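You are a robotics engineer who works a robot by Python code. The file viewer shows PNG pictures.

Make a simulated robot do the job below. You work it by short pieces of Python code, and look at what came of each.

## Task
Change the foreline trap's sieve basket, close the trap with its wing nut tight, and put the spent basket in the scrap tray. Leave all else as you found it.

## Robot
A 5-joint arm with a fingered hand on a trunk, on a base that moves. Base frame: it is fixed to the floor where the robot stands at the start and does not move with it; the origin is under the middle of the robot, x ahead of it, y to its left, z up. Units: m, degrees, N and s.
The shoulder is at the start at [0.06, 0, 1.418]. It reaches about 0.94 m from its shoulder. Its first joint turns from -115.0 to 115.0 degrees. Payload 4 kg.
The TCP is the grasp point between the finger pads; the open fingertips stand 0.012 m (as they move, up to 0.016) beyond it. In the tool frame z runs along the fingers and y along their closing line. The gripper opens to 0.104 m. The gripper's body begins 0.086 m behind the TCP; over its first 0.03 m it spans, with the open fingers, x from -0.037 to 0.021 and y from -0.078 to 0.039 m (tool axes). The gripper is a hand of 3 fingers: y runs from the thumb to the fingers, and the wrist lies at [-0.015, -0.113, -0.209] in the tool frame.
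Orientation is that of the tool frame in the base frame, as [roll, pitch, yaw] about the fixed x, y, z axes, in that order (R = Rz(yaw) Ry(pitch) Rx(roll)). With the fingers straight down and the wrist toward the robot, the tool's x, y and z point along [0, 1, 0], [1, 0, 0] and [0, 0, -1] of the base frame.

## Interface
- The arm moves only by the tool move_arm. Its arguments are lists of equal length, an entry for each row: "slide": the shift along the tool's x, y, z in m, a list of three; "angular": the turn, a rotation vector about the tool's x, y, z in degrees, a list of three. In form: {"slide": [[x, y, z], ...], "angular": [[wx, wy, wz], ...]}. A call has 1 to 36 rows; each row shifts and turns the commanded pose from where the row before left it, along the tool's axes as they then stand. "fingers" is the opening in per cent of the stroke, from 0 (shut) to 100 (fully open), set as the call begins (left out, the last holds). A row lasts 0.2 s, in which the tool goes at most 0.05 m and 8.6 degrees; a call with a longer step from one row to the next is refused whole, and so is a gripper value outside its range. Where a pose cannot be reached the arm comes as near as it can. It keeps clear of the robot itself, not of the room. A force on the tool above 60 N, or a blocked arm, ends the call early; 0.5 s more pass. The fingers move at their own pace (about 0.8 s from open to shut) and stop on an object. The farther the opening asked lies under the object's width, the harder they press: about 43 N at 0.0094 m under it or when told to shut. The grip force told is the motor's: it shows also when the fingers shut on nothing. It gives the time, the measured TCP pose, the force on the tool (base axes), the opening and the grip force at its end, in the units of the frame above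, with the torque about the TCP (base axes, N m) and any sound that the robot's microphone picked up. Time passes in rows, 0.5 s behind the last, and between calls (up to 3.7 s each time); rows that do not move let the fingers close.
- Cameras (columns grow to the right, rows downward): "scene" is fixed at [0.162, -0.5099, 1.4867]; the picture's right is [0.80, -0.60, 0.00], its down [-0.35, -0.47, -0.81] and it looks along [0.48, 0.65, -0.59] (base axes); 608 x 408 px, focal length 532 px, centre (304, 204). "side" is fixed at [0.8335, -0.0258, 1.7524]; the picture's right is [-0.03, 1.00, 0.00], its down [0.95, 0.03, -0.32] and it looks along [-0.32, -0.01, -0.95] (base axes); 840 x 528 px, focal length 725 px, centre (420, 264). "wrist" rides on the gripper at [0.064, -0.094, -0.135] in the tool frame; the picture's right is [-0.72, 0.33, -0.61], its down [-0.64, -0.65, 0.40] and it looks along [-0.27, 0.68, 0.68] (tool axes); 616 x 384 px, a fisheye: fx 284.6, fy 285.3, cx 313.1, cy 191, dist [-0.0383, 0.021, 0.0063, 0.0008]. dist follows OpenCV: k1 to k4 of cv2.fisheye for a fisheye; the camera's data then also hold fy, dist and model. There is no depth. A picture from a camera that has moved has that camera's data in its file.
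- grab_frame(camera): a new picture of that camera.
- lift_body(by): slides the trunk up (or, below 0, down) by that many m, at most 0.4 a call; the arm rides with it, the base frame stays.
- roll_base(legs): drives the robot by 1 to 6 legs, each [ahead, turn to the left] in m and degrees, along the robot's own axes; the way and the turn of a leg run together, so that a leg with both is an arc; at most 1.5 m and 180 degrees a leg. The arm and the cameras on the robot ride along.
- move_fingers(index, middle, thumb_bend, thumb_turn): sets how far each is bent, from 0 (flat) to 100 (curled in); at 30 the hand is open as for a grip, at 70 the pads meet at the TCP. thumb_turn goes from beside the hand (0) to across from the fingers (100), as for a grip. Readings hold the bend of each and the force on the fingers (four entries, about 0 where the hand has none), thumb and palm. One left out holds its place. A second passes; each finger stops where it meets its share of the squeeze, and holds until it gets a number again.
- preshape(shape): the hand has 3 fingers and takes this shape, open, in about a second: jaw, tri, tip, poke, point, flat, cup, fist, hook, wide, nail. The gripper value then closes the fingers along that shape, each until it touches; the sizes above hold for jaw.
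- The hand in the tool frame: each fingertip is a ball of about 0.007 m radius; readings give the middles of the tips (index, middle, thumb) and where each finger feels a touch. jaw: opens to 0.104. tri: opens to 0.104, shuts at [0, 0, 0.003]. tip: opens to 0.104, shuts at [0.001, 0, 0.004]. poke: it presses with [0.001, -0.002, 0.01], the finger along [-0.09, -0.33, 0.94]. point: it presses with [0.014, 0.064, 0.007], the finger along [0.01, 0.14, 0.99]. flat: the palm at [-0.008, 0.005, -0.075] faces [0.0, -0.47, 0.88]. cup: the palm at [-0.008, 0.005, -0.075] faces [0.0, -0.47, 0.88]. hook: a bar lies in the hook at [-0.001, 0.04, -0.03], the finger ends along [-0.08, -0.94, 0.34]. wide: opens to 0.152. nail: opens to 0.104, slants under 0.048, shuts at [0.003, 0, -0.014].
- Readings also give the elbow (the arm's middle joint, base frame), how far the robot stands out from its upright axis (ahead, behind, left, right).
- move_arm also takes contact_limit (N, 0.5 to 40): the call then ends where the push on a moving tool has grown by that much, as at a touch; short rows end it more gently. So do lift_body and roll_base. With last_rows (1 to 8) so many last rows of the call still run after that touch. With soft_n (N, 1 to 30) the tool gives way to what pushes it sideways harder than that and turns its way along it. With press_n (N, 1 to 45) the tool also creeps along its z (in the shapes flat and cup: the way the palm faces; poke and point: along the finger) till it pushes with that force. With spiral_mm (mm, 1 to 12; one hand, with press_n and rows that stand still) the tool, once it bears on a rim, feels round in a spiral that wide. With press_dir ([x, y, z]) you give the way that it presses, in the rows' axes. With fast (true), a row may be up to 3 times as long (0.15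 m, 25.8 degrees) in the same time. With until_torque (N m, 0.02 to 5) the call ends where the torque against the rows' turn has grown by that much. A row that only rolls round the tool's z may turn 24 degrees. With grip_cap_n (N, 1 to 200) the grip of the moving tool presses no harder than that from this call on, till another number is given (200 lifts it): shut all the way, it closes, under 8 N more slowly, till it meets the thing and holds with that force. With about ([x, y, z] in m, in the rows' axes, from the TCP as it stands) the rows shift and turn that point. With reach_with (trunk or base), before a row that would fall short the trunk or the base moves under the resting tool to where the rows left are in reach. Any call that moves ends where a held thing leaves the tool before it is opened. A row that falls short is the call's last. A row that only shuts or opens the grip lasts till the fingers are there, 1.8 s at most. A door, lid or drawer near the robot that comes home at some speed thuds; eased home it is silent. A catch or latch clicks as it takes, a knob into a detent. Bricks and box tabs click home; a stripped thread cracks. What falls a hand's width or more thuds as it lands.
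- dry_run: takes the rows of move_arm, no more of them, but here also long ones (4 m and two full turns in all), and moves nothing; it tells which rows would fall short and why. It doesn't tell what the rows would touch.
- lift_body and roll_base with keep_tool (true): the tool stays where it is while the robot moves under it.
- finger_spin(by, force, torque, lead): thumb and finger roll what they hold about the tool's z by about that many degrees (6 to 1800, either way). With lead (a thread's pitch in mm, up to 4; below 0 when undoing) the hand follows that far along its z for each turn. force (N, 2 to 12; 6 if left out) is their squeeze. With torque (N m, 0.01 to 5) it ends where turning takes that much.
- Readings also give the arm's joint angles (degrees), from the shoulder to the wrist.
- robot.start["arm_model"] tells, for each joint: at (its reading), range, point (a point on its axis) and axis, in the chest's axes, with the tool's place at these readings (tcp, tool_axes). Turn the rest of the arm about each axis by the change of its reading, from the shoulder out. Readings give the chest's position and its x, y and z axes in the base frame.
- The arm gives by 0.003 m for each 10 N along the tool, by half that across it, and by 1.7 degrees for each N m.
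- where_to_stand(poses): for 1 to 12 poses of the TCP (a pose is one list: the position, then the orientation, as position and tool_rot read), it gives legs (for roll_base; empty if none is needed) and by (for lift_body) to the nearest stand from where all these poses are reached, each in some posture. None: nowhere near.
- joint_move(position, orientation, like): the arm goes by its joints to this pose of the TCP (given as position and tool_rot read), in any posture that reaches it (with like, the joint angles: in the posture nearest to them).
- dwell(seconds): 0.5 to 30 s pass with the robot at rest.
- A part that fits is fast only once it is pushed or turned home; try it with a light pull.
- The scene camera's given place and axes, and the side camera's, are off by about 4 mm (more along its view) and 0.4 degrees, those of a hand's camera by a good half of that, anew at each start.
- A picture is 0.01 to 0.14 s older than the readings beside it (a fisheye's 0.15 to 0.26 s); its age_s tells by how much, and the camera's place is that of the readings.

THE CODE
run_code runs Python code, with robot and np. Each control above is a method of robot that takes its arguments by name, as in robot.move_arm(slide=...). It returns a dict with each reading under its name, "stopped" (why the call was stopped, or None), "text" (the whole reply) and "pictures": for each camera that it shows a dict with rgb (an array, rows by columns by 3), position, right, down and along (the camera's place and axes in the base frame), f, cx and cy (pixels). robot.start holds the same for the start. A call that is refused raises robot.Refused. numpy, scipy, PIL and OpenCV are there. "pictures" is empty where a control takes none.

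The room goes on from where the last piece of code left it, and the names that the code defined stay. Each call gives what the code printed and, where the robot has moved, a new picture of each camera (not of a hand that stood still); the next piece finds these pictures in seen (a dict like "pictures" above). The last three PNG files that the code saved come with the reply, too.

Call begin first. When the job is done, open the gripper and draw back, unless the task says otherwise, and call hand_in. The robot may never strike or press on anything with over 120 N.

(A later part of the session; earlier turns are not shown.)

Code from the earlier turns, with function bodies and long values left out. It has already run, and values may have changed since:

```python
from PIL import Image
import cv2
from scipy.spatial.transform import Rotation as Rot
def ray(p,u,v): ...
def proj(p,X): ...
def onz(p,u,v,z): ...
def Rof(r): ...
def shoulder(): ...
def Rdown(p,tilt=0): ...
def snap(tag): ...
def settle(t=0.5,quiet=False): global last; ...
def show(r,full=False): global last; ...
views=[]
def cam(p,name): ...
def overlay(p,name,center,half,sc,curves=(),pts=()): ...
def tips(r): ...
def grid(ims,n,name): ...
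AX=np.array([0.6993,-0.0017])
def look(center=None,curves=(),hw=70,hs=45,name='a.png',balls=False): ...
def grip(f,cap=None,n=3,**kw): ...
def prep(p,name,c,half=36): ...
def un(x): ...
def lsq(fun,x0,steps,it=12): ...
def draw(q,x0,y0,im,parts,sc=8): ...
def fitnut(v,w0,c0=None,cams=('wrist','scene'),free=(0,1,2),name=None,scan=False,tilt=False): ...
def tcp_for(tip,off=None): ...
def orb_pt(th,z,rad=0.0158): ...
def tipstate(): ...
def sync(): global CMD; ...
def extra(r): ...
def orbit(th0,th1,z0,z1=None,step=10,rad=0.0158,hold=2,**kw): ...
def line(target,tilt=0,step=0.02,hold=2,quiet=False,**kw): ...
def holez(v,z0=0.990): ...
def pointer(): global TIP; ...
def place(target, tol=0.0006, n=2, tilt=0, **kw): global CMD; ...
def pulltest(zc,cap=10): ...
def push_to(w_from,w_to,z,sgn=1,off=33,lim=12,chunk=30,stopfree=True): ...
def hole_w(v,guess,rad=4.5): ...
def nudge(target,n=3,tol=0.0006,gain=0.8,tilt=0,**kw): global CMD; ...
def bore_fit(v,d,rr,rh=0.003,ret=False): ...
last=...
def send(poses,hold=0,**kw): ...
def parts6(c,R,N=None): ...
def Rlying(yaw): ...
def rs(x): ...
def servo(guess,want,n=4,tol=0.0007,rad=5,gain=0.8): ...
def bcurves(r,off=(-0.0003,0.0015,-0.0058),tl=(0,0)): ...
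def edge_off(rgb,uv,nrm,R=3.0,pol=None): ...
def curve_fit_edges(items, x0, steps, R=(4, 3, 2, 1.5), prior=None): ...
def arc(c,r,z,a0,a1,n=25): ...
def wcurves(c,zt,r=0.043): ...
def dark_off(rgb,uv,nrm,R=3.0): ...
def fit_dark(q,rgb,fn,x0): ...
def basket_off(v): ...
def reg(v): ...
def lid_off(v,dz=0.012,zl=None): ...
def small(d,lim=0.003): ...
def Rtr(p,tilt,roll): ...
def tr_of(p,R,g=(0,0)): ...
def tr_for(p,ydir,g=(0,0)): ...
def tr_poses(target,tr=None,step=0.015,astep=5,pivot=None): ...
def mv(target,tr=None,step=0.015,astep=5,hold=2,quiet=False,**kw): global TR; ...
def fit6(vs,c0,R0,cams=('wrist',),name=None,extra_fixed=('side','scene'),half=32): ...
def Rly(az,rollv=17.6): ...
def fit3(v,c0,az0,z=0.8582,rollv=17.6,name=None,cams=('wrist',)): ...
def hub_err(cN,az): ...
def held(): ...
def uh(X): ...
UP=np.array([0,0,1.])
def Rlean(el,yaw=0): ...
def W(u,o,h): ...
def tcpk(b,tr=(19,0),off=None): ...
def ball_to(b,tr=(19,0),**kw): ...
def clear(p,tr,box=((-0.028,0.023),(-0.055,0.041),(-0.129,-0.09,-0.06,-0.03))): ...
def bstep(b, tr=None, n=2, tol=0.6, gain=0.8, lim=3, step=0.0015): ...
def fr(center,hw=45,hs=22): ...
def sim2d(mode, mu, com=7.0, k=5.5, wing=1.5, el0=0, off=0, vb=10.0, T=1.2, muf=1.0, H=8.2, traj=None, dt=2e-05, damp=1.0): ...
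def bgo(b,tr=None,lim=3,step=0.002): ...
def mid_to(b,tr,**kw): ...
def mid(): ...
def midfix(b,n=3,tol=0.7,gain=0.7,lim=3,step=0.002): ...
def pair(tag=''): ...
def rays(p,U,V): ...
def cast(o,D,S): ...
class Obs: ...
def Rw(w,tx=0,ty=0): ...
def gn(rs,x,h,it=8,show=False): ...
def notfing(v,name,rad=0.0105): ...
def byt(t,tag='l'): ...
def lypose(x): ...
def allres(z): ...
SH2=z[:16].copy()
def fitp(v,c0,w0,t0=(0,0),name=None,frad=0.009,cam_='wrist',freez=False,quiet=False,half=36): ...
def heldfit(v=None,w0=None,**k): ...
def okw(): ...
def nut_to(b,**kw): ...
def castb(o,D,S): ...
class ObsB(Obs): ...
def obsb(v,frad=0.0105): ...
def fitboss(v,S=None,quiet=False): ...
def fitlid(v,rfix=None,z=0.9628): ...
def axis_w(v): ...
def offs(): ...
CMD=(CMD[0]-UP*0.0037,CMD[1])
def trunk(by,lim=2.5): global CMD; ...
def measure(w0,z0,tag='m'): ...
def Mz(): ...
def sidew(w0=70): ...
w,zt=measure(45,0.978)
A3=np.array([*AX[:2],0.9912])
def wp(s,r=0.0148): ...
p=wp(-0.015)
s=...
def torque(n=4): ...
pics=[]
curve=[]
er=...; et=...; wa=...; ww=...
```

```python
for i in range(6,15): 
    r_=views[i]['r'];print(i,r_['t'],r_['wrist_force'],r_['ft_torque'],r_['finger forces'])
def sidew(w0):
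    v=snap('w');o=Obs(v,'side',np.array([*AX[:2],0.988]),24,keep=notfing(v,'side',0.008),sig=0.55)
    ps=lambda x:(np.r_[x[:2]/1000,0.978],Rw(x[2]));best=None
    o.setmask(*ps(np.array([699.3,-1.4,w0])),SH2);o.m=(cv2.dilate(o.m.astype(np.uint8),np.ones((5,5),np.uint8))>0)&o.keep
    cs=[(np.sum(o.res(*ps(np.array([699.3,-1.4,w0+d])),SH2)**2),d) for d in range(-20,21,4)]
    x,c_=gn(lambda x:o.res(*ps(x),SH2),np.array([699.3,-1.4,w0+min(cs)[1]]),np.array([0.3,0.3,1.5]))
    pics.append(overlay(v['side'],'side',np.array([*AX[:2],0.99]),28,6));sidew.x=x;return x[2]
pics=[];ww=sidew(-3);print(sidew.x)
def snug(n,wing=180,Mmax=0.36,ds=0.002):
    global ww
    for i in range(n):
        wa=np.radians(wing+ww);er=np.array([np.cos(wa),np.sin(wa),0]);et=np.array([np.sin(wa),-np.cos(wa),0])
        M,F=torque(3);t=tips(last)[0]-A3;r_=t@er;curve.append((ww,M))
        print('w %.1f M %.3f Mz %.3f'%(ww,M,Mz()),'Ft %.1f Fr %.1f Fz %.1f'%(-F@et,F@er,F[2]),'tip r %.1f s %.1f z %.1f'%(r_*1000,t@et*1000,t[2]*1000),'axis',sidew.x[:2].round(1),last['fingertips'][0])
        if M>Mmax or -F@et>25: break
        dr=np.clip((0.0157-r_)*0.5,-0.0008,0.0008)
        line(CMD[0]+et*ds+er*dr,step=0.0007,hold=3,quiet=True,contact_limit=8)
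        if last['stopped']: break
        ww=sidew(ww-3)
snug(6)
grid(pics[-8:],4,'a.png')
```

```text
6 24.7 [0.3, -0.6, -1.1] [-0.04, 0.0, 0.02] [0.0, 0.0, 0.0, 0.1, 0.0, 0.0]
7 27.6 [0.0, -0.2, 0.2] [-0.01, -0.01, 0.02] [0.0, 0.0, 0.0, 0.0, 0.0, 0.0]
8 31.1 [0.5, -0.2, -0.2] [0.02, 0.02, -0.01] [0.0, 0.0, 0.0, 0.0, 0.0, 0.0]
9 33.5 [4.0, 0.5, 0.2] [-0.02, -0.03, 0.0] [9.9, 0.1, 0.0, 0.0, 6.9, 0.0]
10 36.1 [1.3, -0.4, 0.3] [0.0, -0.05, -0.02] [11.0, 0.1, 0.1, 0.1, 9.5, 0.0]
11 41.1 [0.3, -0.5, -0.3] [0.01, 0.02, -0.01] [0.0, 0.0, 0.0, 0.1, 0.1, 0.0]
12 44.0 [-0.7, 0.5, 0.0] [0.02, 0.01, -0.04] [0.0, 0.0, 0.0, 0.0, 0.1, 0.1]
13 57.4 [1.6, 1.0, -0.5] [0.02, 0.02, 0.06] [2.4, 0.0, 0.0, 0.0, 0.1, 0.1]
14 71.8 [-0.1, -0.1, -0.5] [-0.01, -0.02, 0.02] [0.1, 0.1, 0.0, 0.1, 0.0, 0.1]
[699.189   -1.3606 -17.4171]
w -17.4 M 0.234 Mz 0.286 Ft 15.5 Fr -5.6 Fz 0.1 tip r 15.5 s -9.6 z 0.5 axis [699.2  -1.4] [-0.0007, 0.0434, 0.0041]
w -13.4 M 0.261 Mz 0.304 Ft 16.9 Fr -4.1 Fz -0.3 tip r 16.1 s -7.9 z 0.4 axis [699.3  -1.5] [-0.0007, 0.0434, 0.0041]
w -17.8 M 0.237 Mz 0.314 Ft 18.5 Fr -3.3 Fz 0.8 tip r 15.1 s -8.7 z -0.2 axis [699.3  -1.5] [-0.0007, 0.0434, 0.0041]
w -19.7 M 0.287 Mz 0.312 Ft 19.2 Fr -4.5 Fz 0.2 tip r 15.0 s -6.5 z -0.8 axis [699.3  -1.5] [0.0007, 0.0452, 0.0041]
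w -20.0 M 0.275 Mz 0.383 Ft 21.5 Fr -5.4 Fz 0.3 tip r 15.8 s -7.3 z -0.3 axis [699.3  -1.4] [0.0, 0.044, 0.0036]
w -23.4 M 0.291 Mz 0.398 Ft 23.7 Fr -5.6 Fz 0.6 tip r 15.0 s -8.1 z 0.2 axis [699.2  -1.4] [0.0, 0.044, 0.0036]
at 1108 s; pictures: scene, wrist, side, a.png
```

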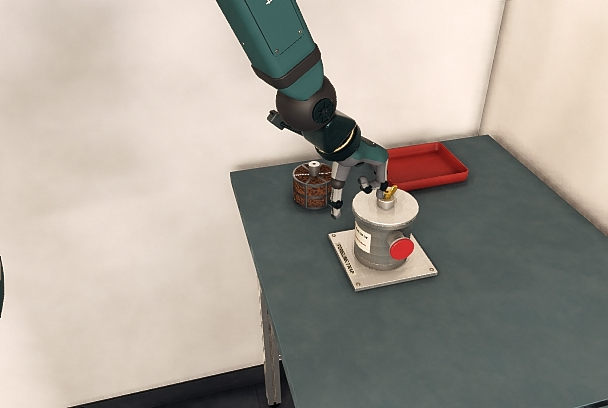

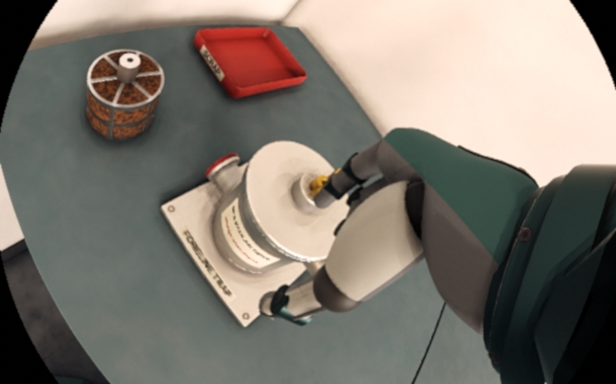

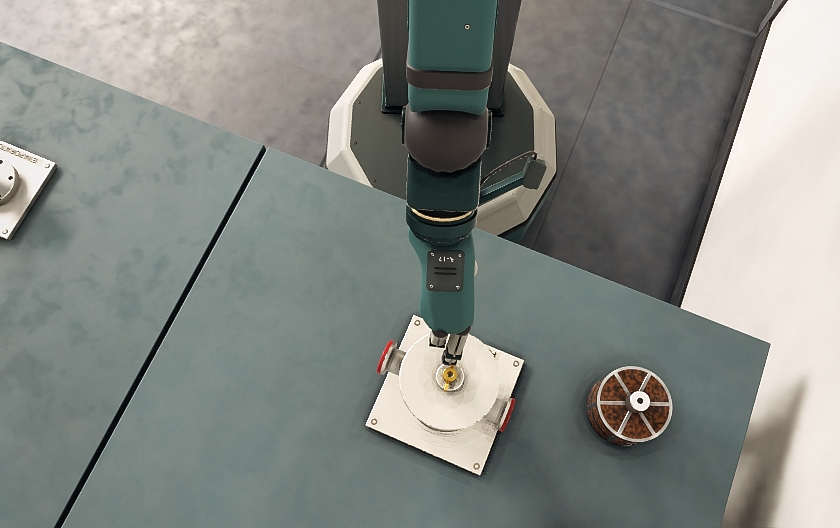

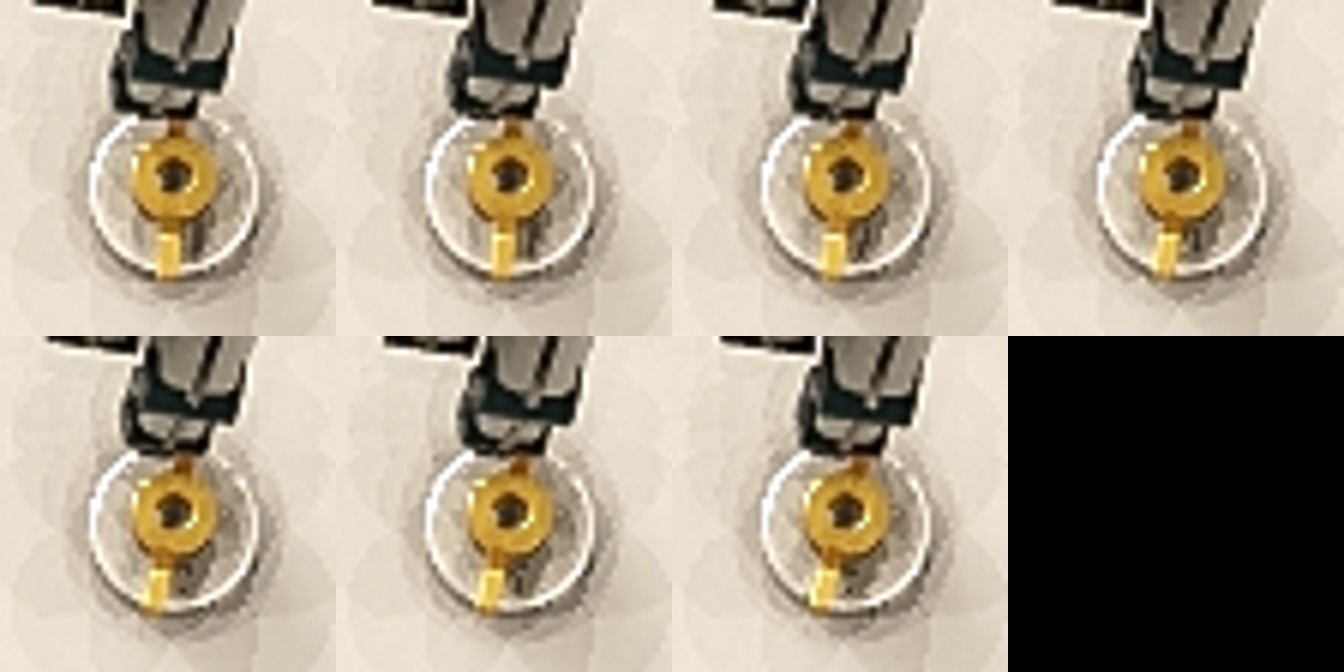

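```python
M,F=torque(3);print('M',M,F)
ww=-13;wa=np.radians(180+ww);er=np.array([np.cos(wa),np.sin(wa),0]);et=np.array([np.sin(wa),-np.cos(wa),0])
print('lead',(CMD[0]-last['position'])*1000)
tgt=tcp_for(A3+er*0.0165-et*0.014)
line(tgt,step=0.0015,hold=3)
print(np.round(tipstate(),4))
line(CMD[0]+UP*0.032,step=0.006,hold=3,contact_limit=4)
w,zt=measure(167,0.978)
line([0.66,-0.06,1.06],quiet=True,hold=3);settle(0.5,quiet=True);pics=[];print(sidew(w-180),sidew.x)
grid([overlay(measure.v['wrist'],'wrist',np.array([*AX[:2],0.988]),36,8),overlay(views[-1]['scene'],'scene',np.array([*AX[:2],0.98]),36,8),overlay(views[-1]['side'],'side',np.array([*AX[:2],0.98]),36,8)],3,'a.png')
Image.open('a.png').resize((1440,480)).save('a.png')
```

```text
M 0.2749880000000011 [ -5.0333 -26.24     1.0533]
lead [ 3.6788 21.3079  0.2   ]
t 1114.4 pos [0.6342, -0.0116, 0.9949] rot [-180.0, 0.2, 87.6] F [1.0, -0.2, -0.4] T [0.03, 0.01, 0.01] open 0.0765 g 0.1 ff [0.1, 0.0, 0.0, 0.0, 0.0, 0.0] STOP: None
   > mean force: [-0.07, 0.29, -0.2]
[-149.1577    0.0236    0.9911]
t 1116.4 pos [0.6351, -0.0114, 1.0267] rot [-180.0, 0.2, 87.6] F [0.3, -0.7, 0.3] T [-0.01, -0.02, 0.02] open 0.0765 g 0.1 ff [0.0, 0.1, 0.0, 0.0, 0.0, 0.1] STOP: None
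   > mean force: [-0.14, -0.22, -0.12]
nut w 165.8 base [ 0.6999 -0.0015  0.978 ] cost 16.4 
   w 164.6  top z on axis 0.9886  side err 0.7 mm
-16.444241437937603 [699.4278  -1.5952 -16.4442]
at 1120 s; pictures: scene, wrist, side, a.png
```

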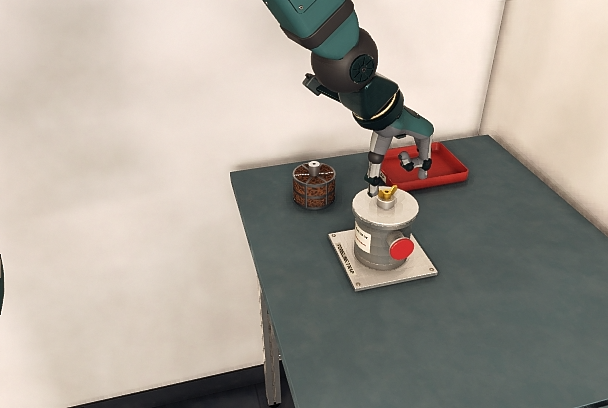

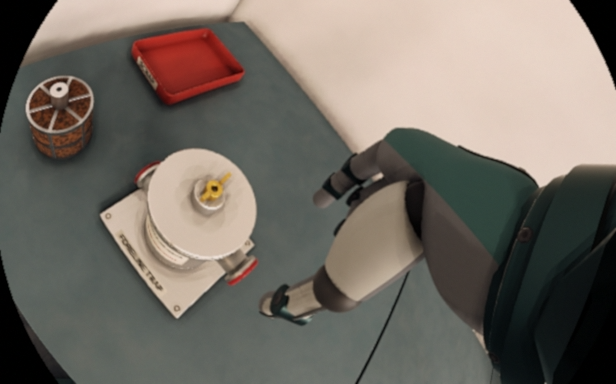

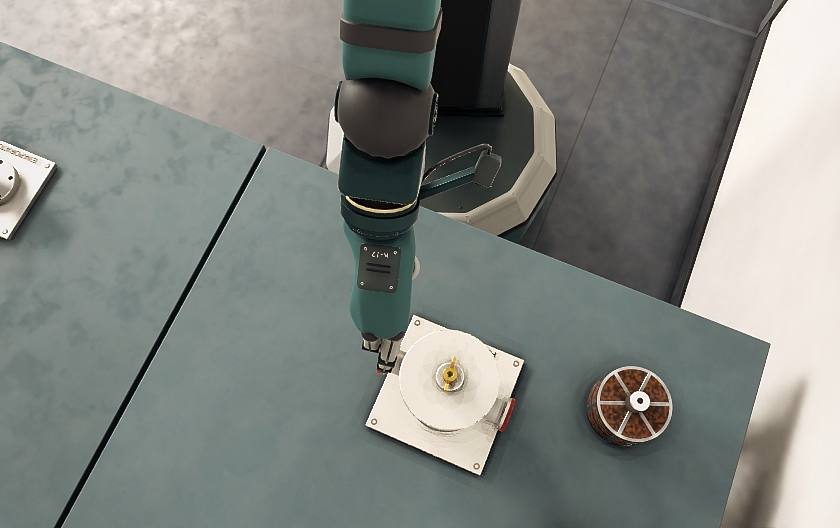

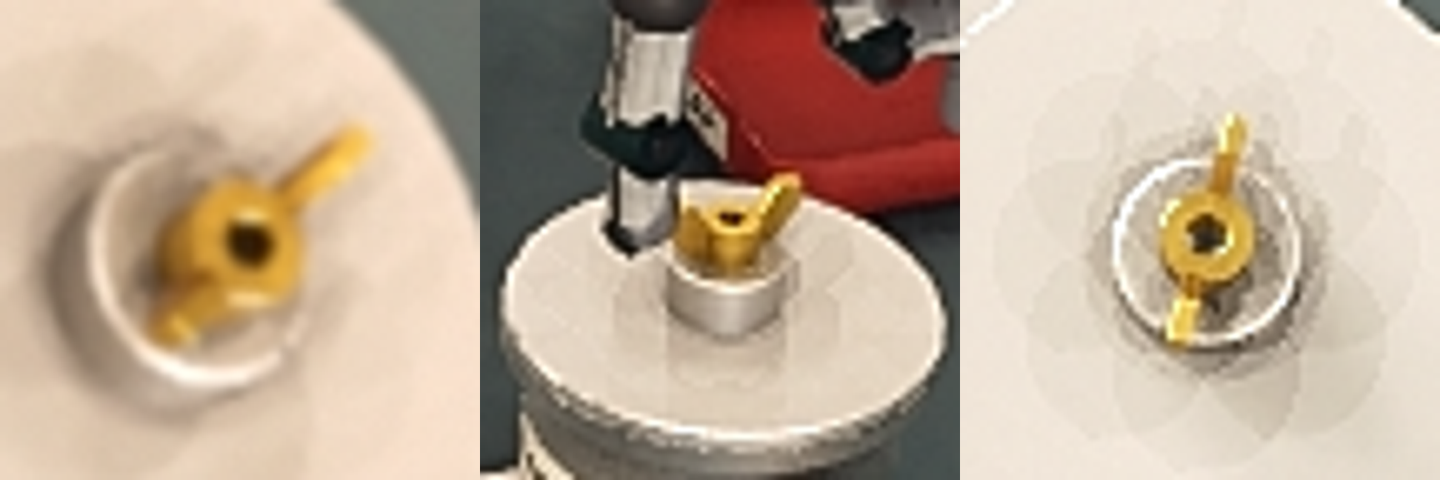

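```python
line([0.70,0.10,1.10],quiet=True,hold=3);settle(0.5,quiet=True);v1=snap('tray')
line([0.72,0.02,1.12],quiet=True,hold=3);settle(0.5,quiet=True);v2=snap('tray')
line([0.62,0.16,1.12],quiet=True,hold=3);settle(0.5,quiet=True);v3=snap('tray')
TC=np.array([0.976,0.145,0.87])
grid([overlay(x['wrist'],'wrist',TC,90,4) for x in (v1,v2,v3)]+[overlay(v3['scene'],'scene',TC,60,6)],2,'a.png')
for x in (v1,v2,v3): print(proj(cam(x['wrist'],'wrist'),TC)[0].astype(int)-90)
print(proj(cam(v3['scene'],'scene'),TC)[0].astype(int)-60)
q=cam(v3['side'],'side')
for px in ((790,35),(668,300)): X=onz(q,*px,0);print(px,X,'a %.3f b %.3f'%(0.934*X[0]-0.357*X[1],0.357*X[0]+0.934*X[1]))
for px in ((770,344),(720,525)): X=onz(q,*px,0.8505);print(px,X,'a %.3f b %.3f'%(0.934*X[0]-0.357*X[1],0.357*X[0]+0.934*X[1]))
```

```text
[189  65]
[134  36]
[235  89]
[366 103]
(790, 35) [-0.4682  0.9896  0.    ] a -0.791 b 0.757
(668, 300) [0.3265 0.5792 0.    ] a 0.098 b 0.658
(770, 344) [0.6262 0.4092 0.8505] a 0.439 b 0.606
(720, 525) [0.8447 0.3235 0.8505] a 0.673 b 0.604
at 1128 s; pictures: scene, wrist, side, a.png
```

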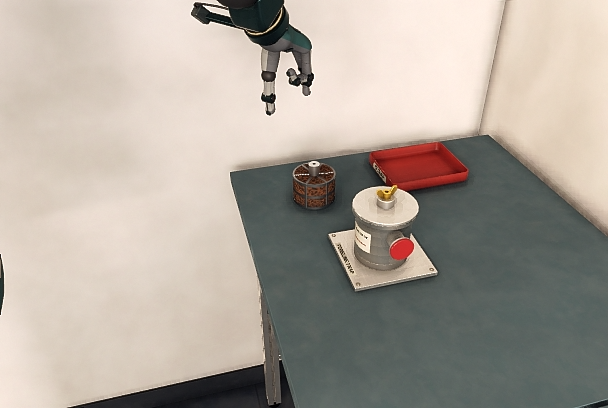

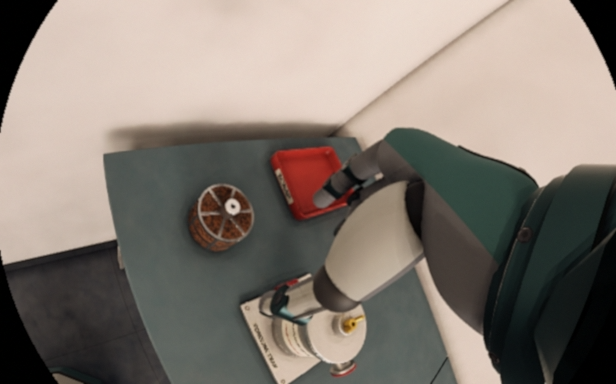

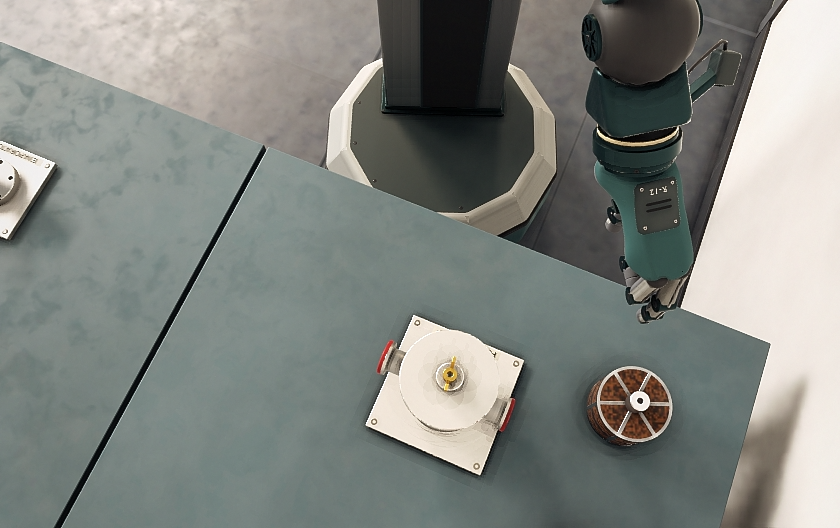

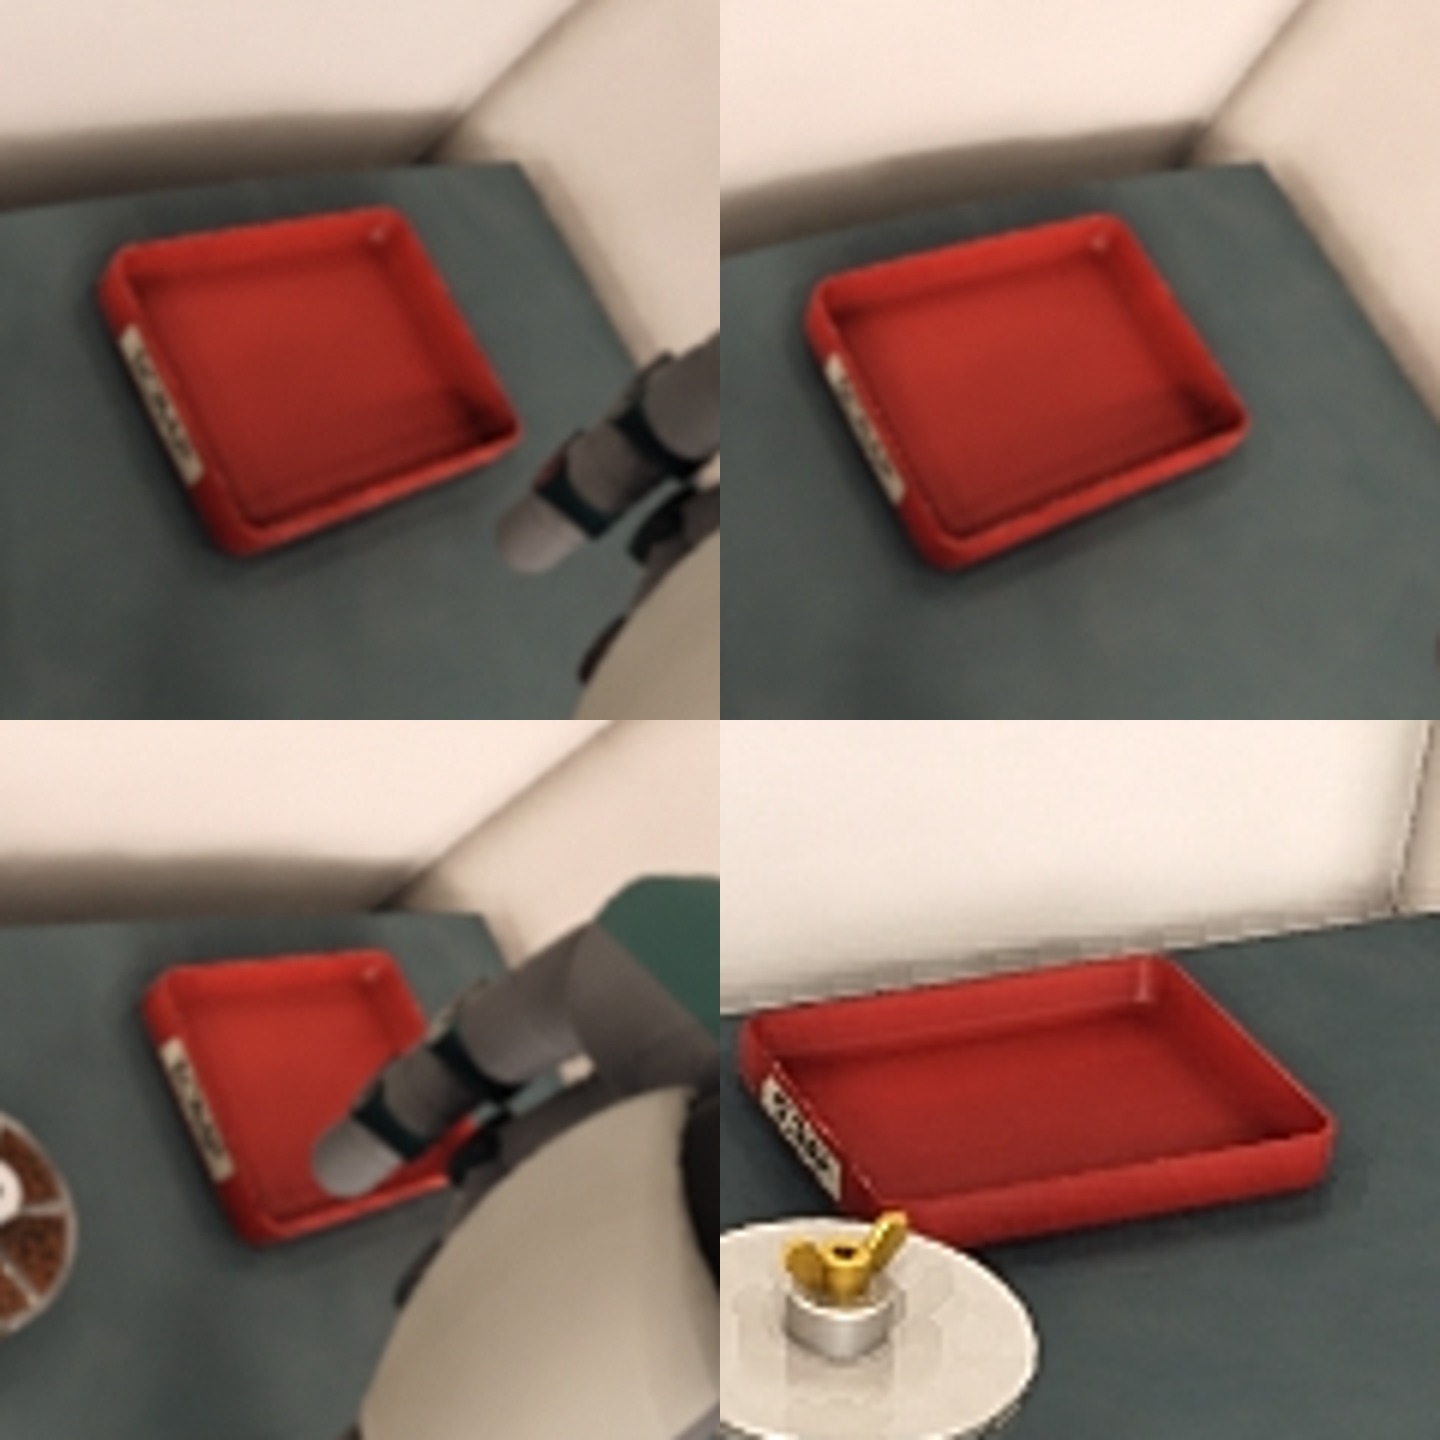

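```python
def tri3(obs):
    A=np.zeros((3,3));b=np.zeros(3)
    for q,u in obs:
        o,d=ray(q,*u);M=np.eye(3)-np.outer(d,d);A+=M;b+=M@o
    return np.linalg.solve(A,b)
q1,q2,q3=cam(v1['wrist'],'wrist'),cam(v2['wrist'],'wrist'),cam(v3['scene'],'scene')
f1=lambda x,y:(189+x/4-.5,65+y/4-.5);f2=lambda x,y:(134+(x-720)/4-.5,36+y/4-.5);f3=lambda x,y:(366+(x-720)/6-.5,103+(y-720)/6-.5)
TRAY=[]
for a,b,c in (((120,245),(820,280),(745,1018)),((397,205),(1117,210),(1165,950)),((527,437),(1252,425),(1340,1125)),((248,540),(950,550),(892,1210))):
    X=tri3([(q1,f1(*a)),(q2,f2(*b)),(q3,f3(*c))]);TRAY.append(X);print(X,'a %.3f b %.3f'%(0.934*X[0]-0.357*X[1],0.357*X[0]+0.934*X[1]))
TRAY=np.array(TRAY);TC=TRAY.mean(0);print(TC,np.linalg.norm(TRAY[1]-TRAY[0]),np.linalg.norm(TRAY[2]-TRAY[1]))
# wall from the scene camera (skirting foot) and side camera
qs=cam(v3['scene'],'scene')
for px in ((150,405),(260,385)): X=onz(qs,*px,0);print(px,X,'a %.3f b %.3f'%(0.934*X[0]-0.357*X[1],0.357*X[0]+0.934*X[1]))
grid([overlay(views[-4]['side'],'side',np.array([700.,180]),170,3)],1,'b.png')
for s in (0.0,):
    P=[[TC[0]-0.015,TC[1]+0.005,0.935,180,0,95],[TC[0]-0.015,TC[1]+0.005,0.98,180,0,95]]
    print(robot.where_to_stand(poses=P)['text'])
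```

```text
[0.9081 0.2558 0.8723] a 0.757 b 0.563
[1.0721 0.1953 0.8715] a 0.932 b 0.565
[1.0164 0.0647 0.877 ] a 0.926 b 0.423
[0.8559 0.1268 0.872 ] a 0.754 b 0.424
[0.9631 0.1607 0.8732] 0.17480322521764485 0.14211665531712586
(150, 405) [0.3499 0.5811 0.    ] a 0.119 b 0.668
(260, 385) [0.6667 0.4355 0.    ] a 0.467 b 0.645
legs: [[0.0, 18.4], [0.2372, 0.0], [0.0, -3.4]]
by: -0.1
at 1128 s; pictures: scene, wrist, side, b.png
```

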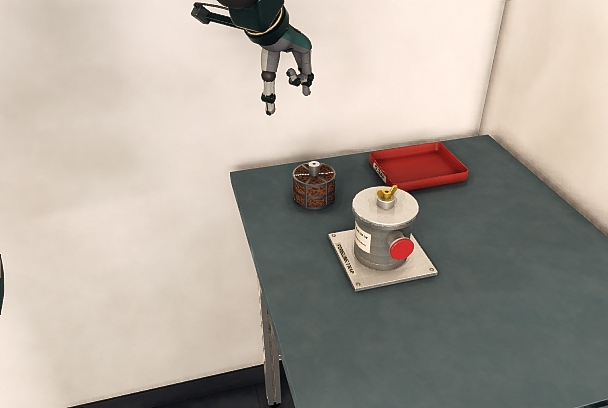

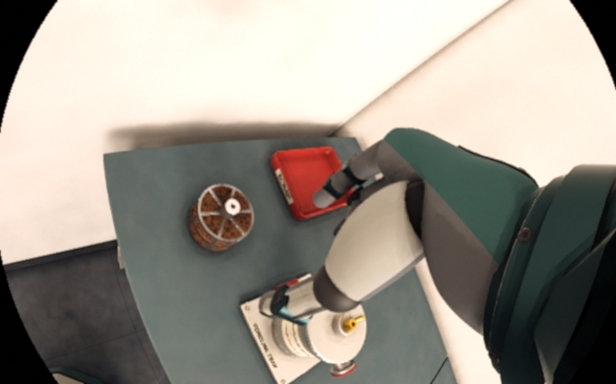

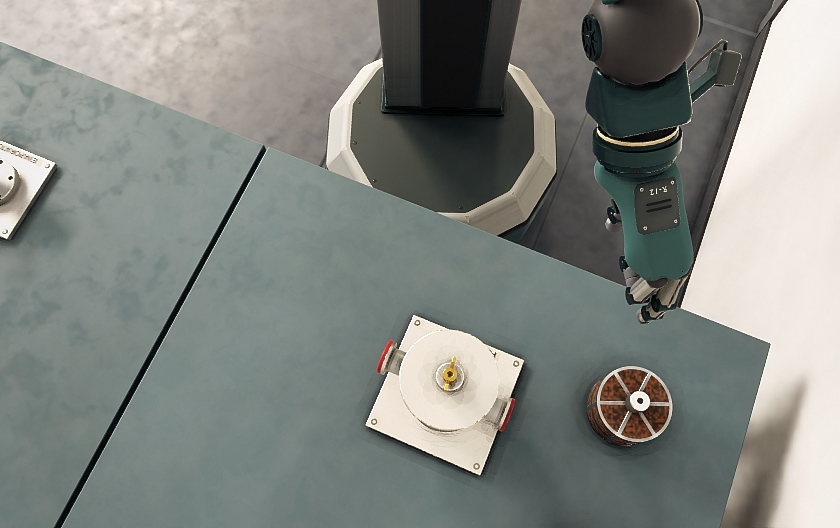

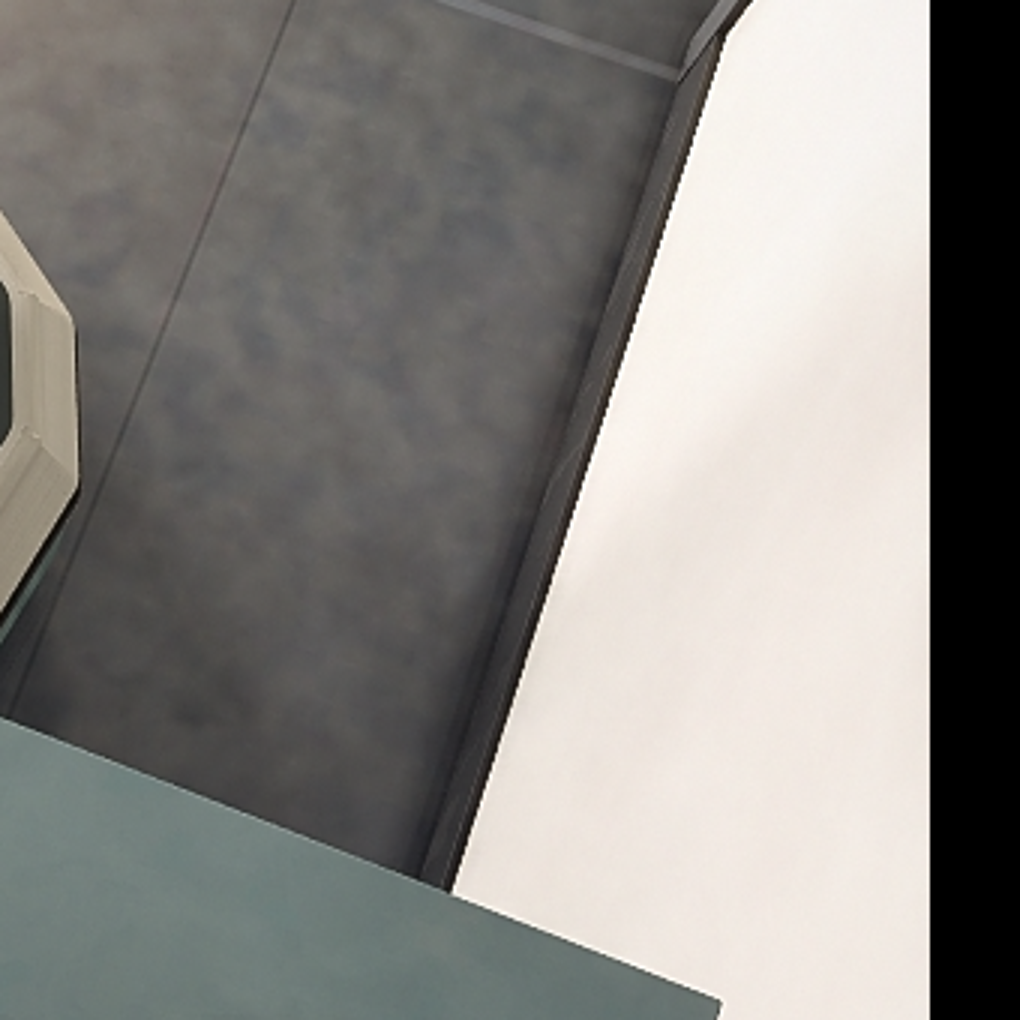

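```python
line([0.55,0.0,1.12],step=0.025,quiet=True);line([0.42,-0.24,1.12],step=0.025,hold=3)
a_,b_=0.06,0.20;gx,gy=0.934*a_+0.357*b_,-0.357*a_+0.934*b_
hd=np.degrees(np.arctan2(gy,gx));ds=np.hypot(gx,gy);print(gx,gy,hd,ds)
r=show(robot.roll_base(legs=[[0,hd]]));print(r['robot x, y, heading'],r['stands out']);sync()
```

```text
t 1133.9 pos [0.4202, -0.2416, 1.1175] rot [-179.6, 0.0, 54.1] F [0.3, 1.0, -0.2] T [-0.01, 0.01, -0.01] open 0.0765 g 0.0 ff [0.1, 0.0, 0.0, 0.2, 0.1, 0.0] STOP: None
   > mean force: [0.19, -0.18, 0.19]
0.12744 0.16538000000000003 52.38255077953041 0.20878577058794023
t 1136.6 pos [0.4522, 0.171, 1.1177] rot [-179.7, -0.1, 104.8] F [-1.2, -0.8, -0.3] T [0.0, 0.0, 0.0] open 0.0765 g 0.0 ff [0.1, 0.0, 0.0, 0.0, 0.0, 0.0] STOP: None
[-0.0015, -0.0006, 50.5] [0.473, 0.286, 0.326, 0.326]
at 1137 s; pictures: scene, wrist, side
```

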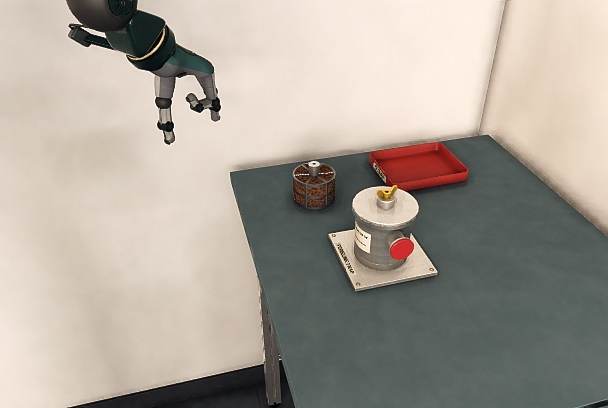

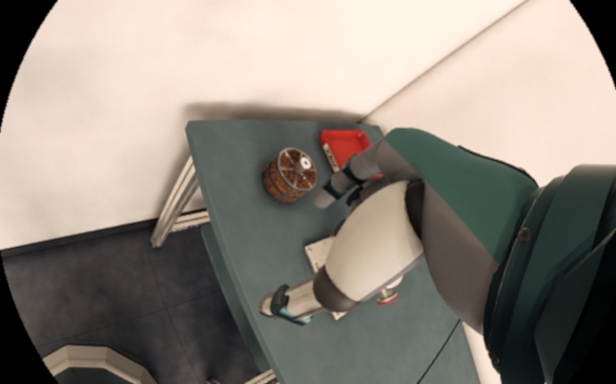

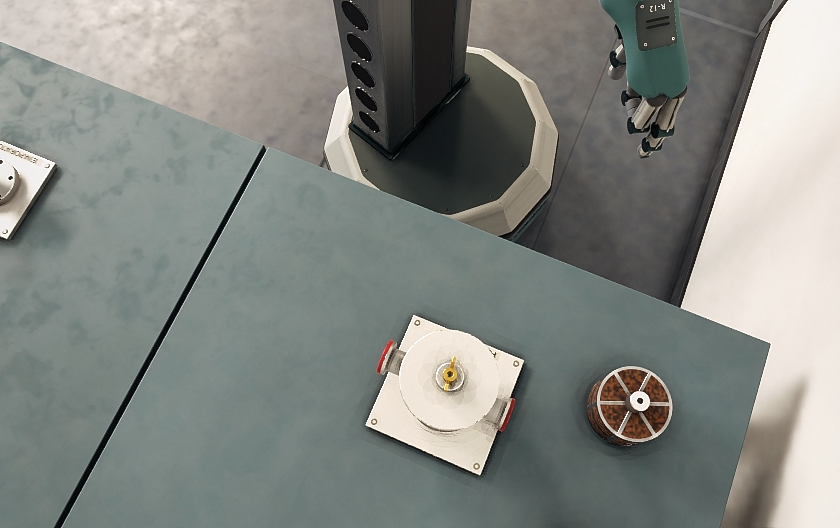

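```python
r=show(robot.roll_base(legs=[[0.205,0]],contact_limit=8));print(r['robot x, y, heading'])
if not r['stopped']:
    h=r['robot x, y, heading'][2]
    r=show(robot.roll_base(legs=[[0,-h]]));print(r['robot x, y, heading'])
x,y,h=r['robot x, y, heading'];print('a %.3f b %.3f'%(0.934*x-0.357*y,0.357*x+0.934*y));sync();print(shoulder(),np.linalg.norm(np.array([0.9437,0.167])-shoulder()[:2]))
```

```text
t 1141.2 pos [0.5814, 0.3279, 1.1175] rot [-179.7, -0.1, 104.7] F [0.3, -0.2, 0.2] T [-0.02, -0.01, 0.01] open 0.0765 g 0.1 ff [0.1, 0.0, 0.1, 0.0, 0.0, 0.0] STOP: None
[0.1294, 0.1577, 50.7]
t 1143.9 pos [0.5441, -0.0912, 1.1176] rot [-179.7, 0.0, 53.1] F [-0.2, -0.1, 0.1] T [0.02, 0.03, 0.0] open 0.0765 g 0.1 ff [0.0, 0.0, 0.0, 0.0, 0.0, 0.0] STOP: None
[0.131, 0.1585, -0.9]
a 0.066 b 0.195
[0.1889 0.1564 1.3063] 0.7548799493906299
at 1144 s; pictures: scene, wrist, side
```

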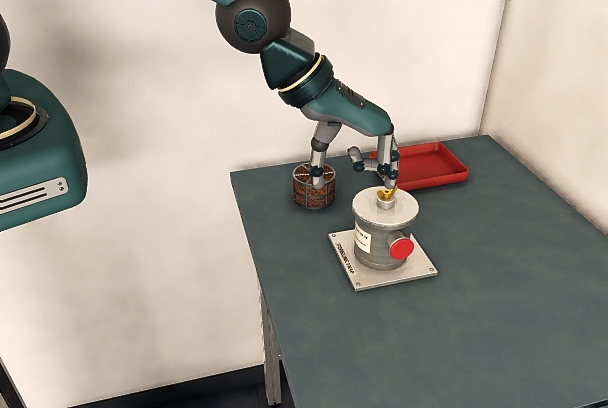

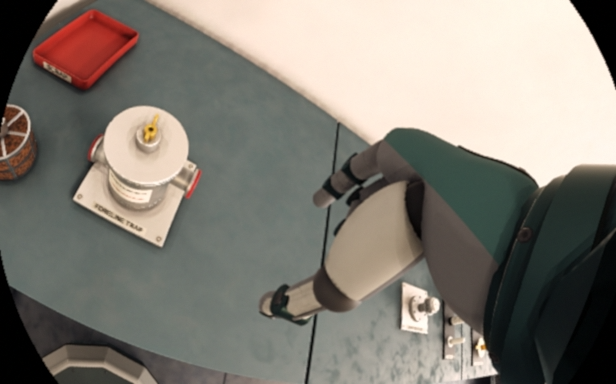

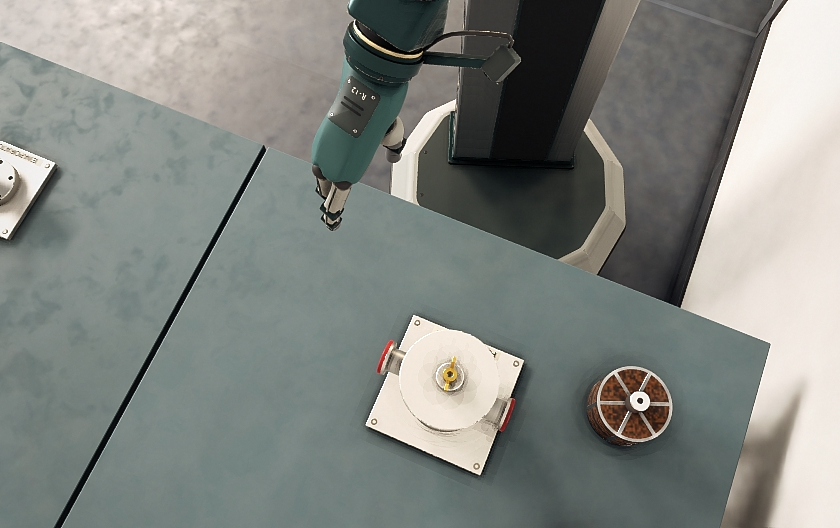

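```python
line([0.62,0.12,1.12],step=0.025,quiet=True);line([0.705,0.21,1.10],step=0.02,hold=3)
show(robot.lift_body(by=-0.08));settle(0.5,quiet=True);sync()
show(robot.preshape(shape='tri'))
grip(36,cap=18,n=5)
PT=np.array([0.9437,0.167,0.9312])
def dry(pts):
    p,R=CMD;sl=[];an=[]
    for q in pts:
        q=np.array(q);R1=Rdown(q);sl.append((R.T@(q-p)).tolist());an.append(np.degrees(Rot.from_matrix(R.T@R1).as_rotvec()).tolist());p,R=q,R1
    print(robot.dry_run(slide=sl,angular=an)['text'])
dry([[0.714,0.214,0.928],[0.714,0.214,0.975],[0.83,0.19,0.975],[*PT[:2],0.975],PT,[*PT[:2],1.0]])
v=snap('b');X,Xt=hole_w(v,np.array([0.7156,0.2146,0.934]),rad=5);print(X,Xt)
look([0.7156,0.2146,0.92],hw=60,hs=40)
```

```text
t 1148.5 pos [0.7044, 0.2106, 1.1012] rot [-179.7, -0.1, 94.3] F [0.0, -0.3, -0.2] T [-0.01, 0.0, -0.01] open 0.0765 g 0.0 ff [0.1, 0.0, 0.0, 0.0, 0.1, 0.0] STOP: None
   > mean force: [0.19, -0.24, 0.16]
t 1150.0 pos [0.7055, 0.2105, 1.0225] rot [-179.8, -0.1, 94.3] F [-0.2, 0.0, 0.5] T [0.0, -0.01, 0.01] open 0.0765 g 0.2 ff [0.0, 0.1, 0.0, 0.0, 0.1, 0.0] STOP: None
t 1151.4 pos [0.7056, 0.2106, 1.0221] rot [-179.8, -0.1, 94.3] F [0.1, -0.1, -0.4] T [-0.02, 0.02, 0.0] open 0.0929 g 0.1 ff [0.0, 0.1, 0.0, 0.0, 0.1, 0.0] STOP: None
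t 1153.9 pos [0.7056, 0.2106, 1.022] rot [-179.8, -0.1, 94.3] F [0.5, 0.7, 0.3] T [-0.01, 0.02, 0.01] open 0.0363 g 0.0 ff [0.0, 0.0, 0.1, 0.1, 0.1, 0.1] STOP: None
   > mean force: [0.1, -0.05, 0.04]
   tips [[0.0078, 0.0269, 0.0033], [-0.0087, 0.0261, 0.0036], [0.0003, -0.0253, 0.0034]] [56.0, 56.0, 57.0, 100.0]
every row is in reach
fingertips at the last pose, as now bent (base frame): [[0.969, 0.175, 0.997], [0.969, 0.159, 0.997], [0.917, 0.168, 0.998]]
[0.7149 0.2152 0.934 ] [0.0037 0.0099 0.088 ]
at 1154 s; pictures: scene, wrist, side, a.png
```

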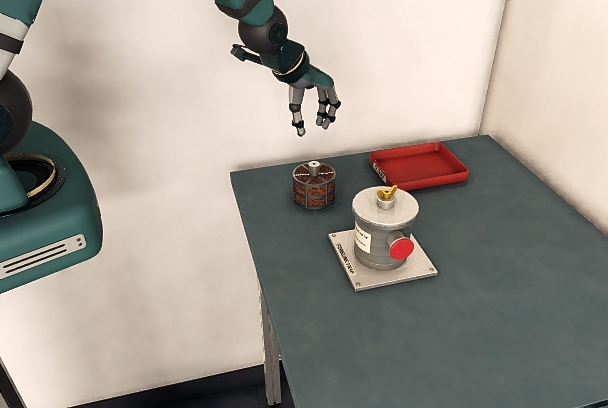

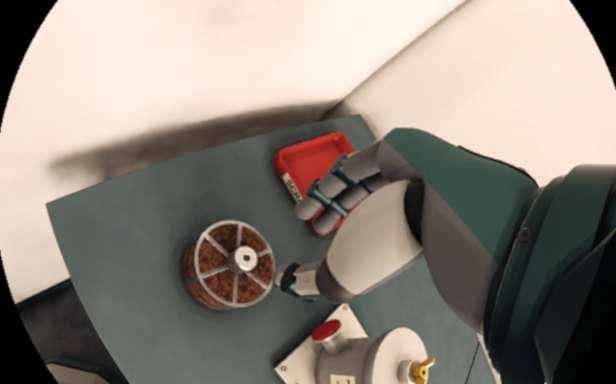

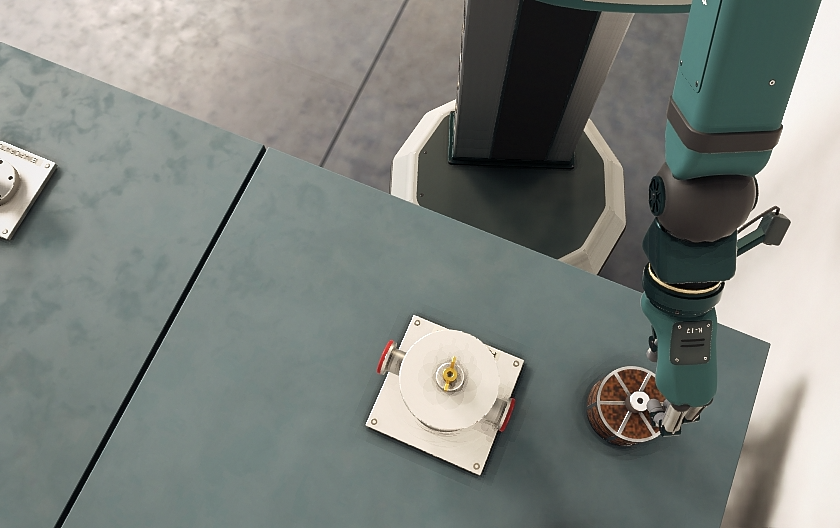

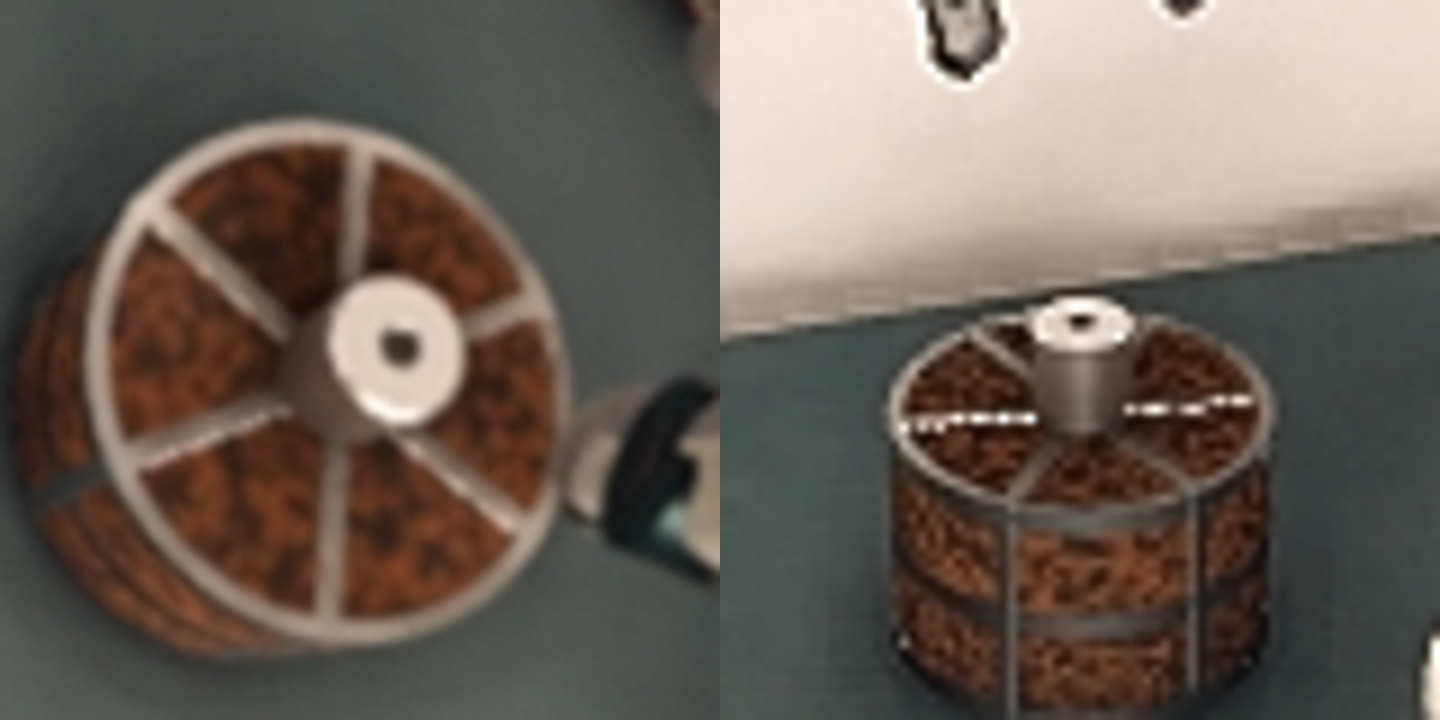

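```python
settle(0.5); print(CMD[0], last['shape'], last['robot x, y, heading'])
HB=np.array([0.7152,0.2149,0.934])
p=HB-Rdown(HB)@np.array([-0.0008,0.0015,0]);p[2]=0.955
line(p,step=0.012,hold=4,contact_limit=4)
X,Xt=hole_w(snap('b'),HB,rad=5);print('hole',X,'tool',(Xt*1000).round(1))
e=Xt-np.array([-0.0008,0.0015,Xt[2]]);d=Rof(last)@e;d[2]=0
p=CMD[0]+small(d);p[2]=0.9282
line(p,step=0.005,hold=4,contact_limit=4)
v=look(HB,hw=55,hs=35,balls=True);X,Xt=hole_w(v,HB,rad=5);print('hole',X,'tool',(Xt*1000).round(1))
```

```text
t 1154.4 pos [0.7056, 0.2106, 1.022] rot [-179.8, -0.1, 94.3] F [-0.2, -0.1, 0.0] T [0.01, 0.01, 0.03] open 0.0367 g 0.0 ff [0.0, 0.0, 0.0, 0.0, 0.1, 0.0] STOP: None
   > mean force: [-0.08, 0.2, -0.06]
[0.7056 0.2105 1.0221] tri [0.131, 0.1585, -0.9]
t 1158.1 pos [0.7124, 0.2171, 0.9549] rot [-179.9, -0.1, 94.7] F [0.3, -0.4, 0.2] T [0.04, 0.02, 0.0] open 0.0367 g 0.1 ff [0.0, 0.1, 0.0, 0.0, 0.0, 0.0] STOP: None
   > mean force: [0.14, -0.07, -0.03]
hole [0.7143 0.2148 0.934 ] tool [-2.5  1.7 20.9]
t 1160.3 pos [0.7148, 0.2139, 0.9286] rot [180.0, 0.0, 94.6] F [0.3, 0.0, -0.5] T [0.0, -0.01, -0.03] open 0.0367 g 0.0 ff [0.1, 0.0, 0.0, 0.1, 0.0, 0.0] STOP: None
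   > mean force: [-0.01, 0.12, -0.22]
hole [0.716  0.2149 0.934 ] tool [ 0.9  1.3 -5.4]
at 1160 s; pictures: scene, wrist, side, a.png
```

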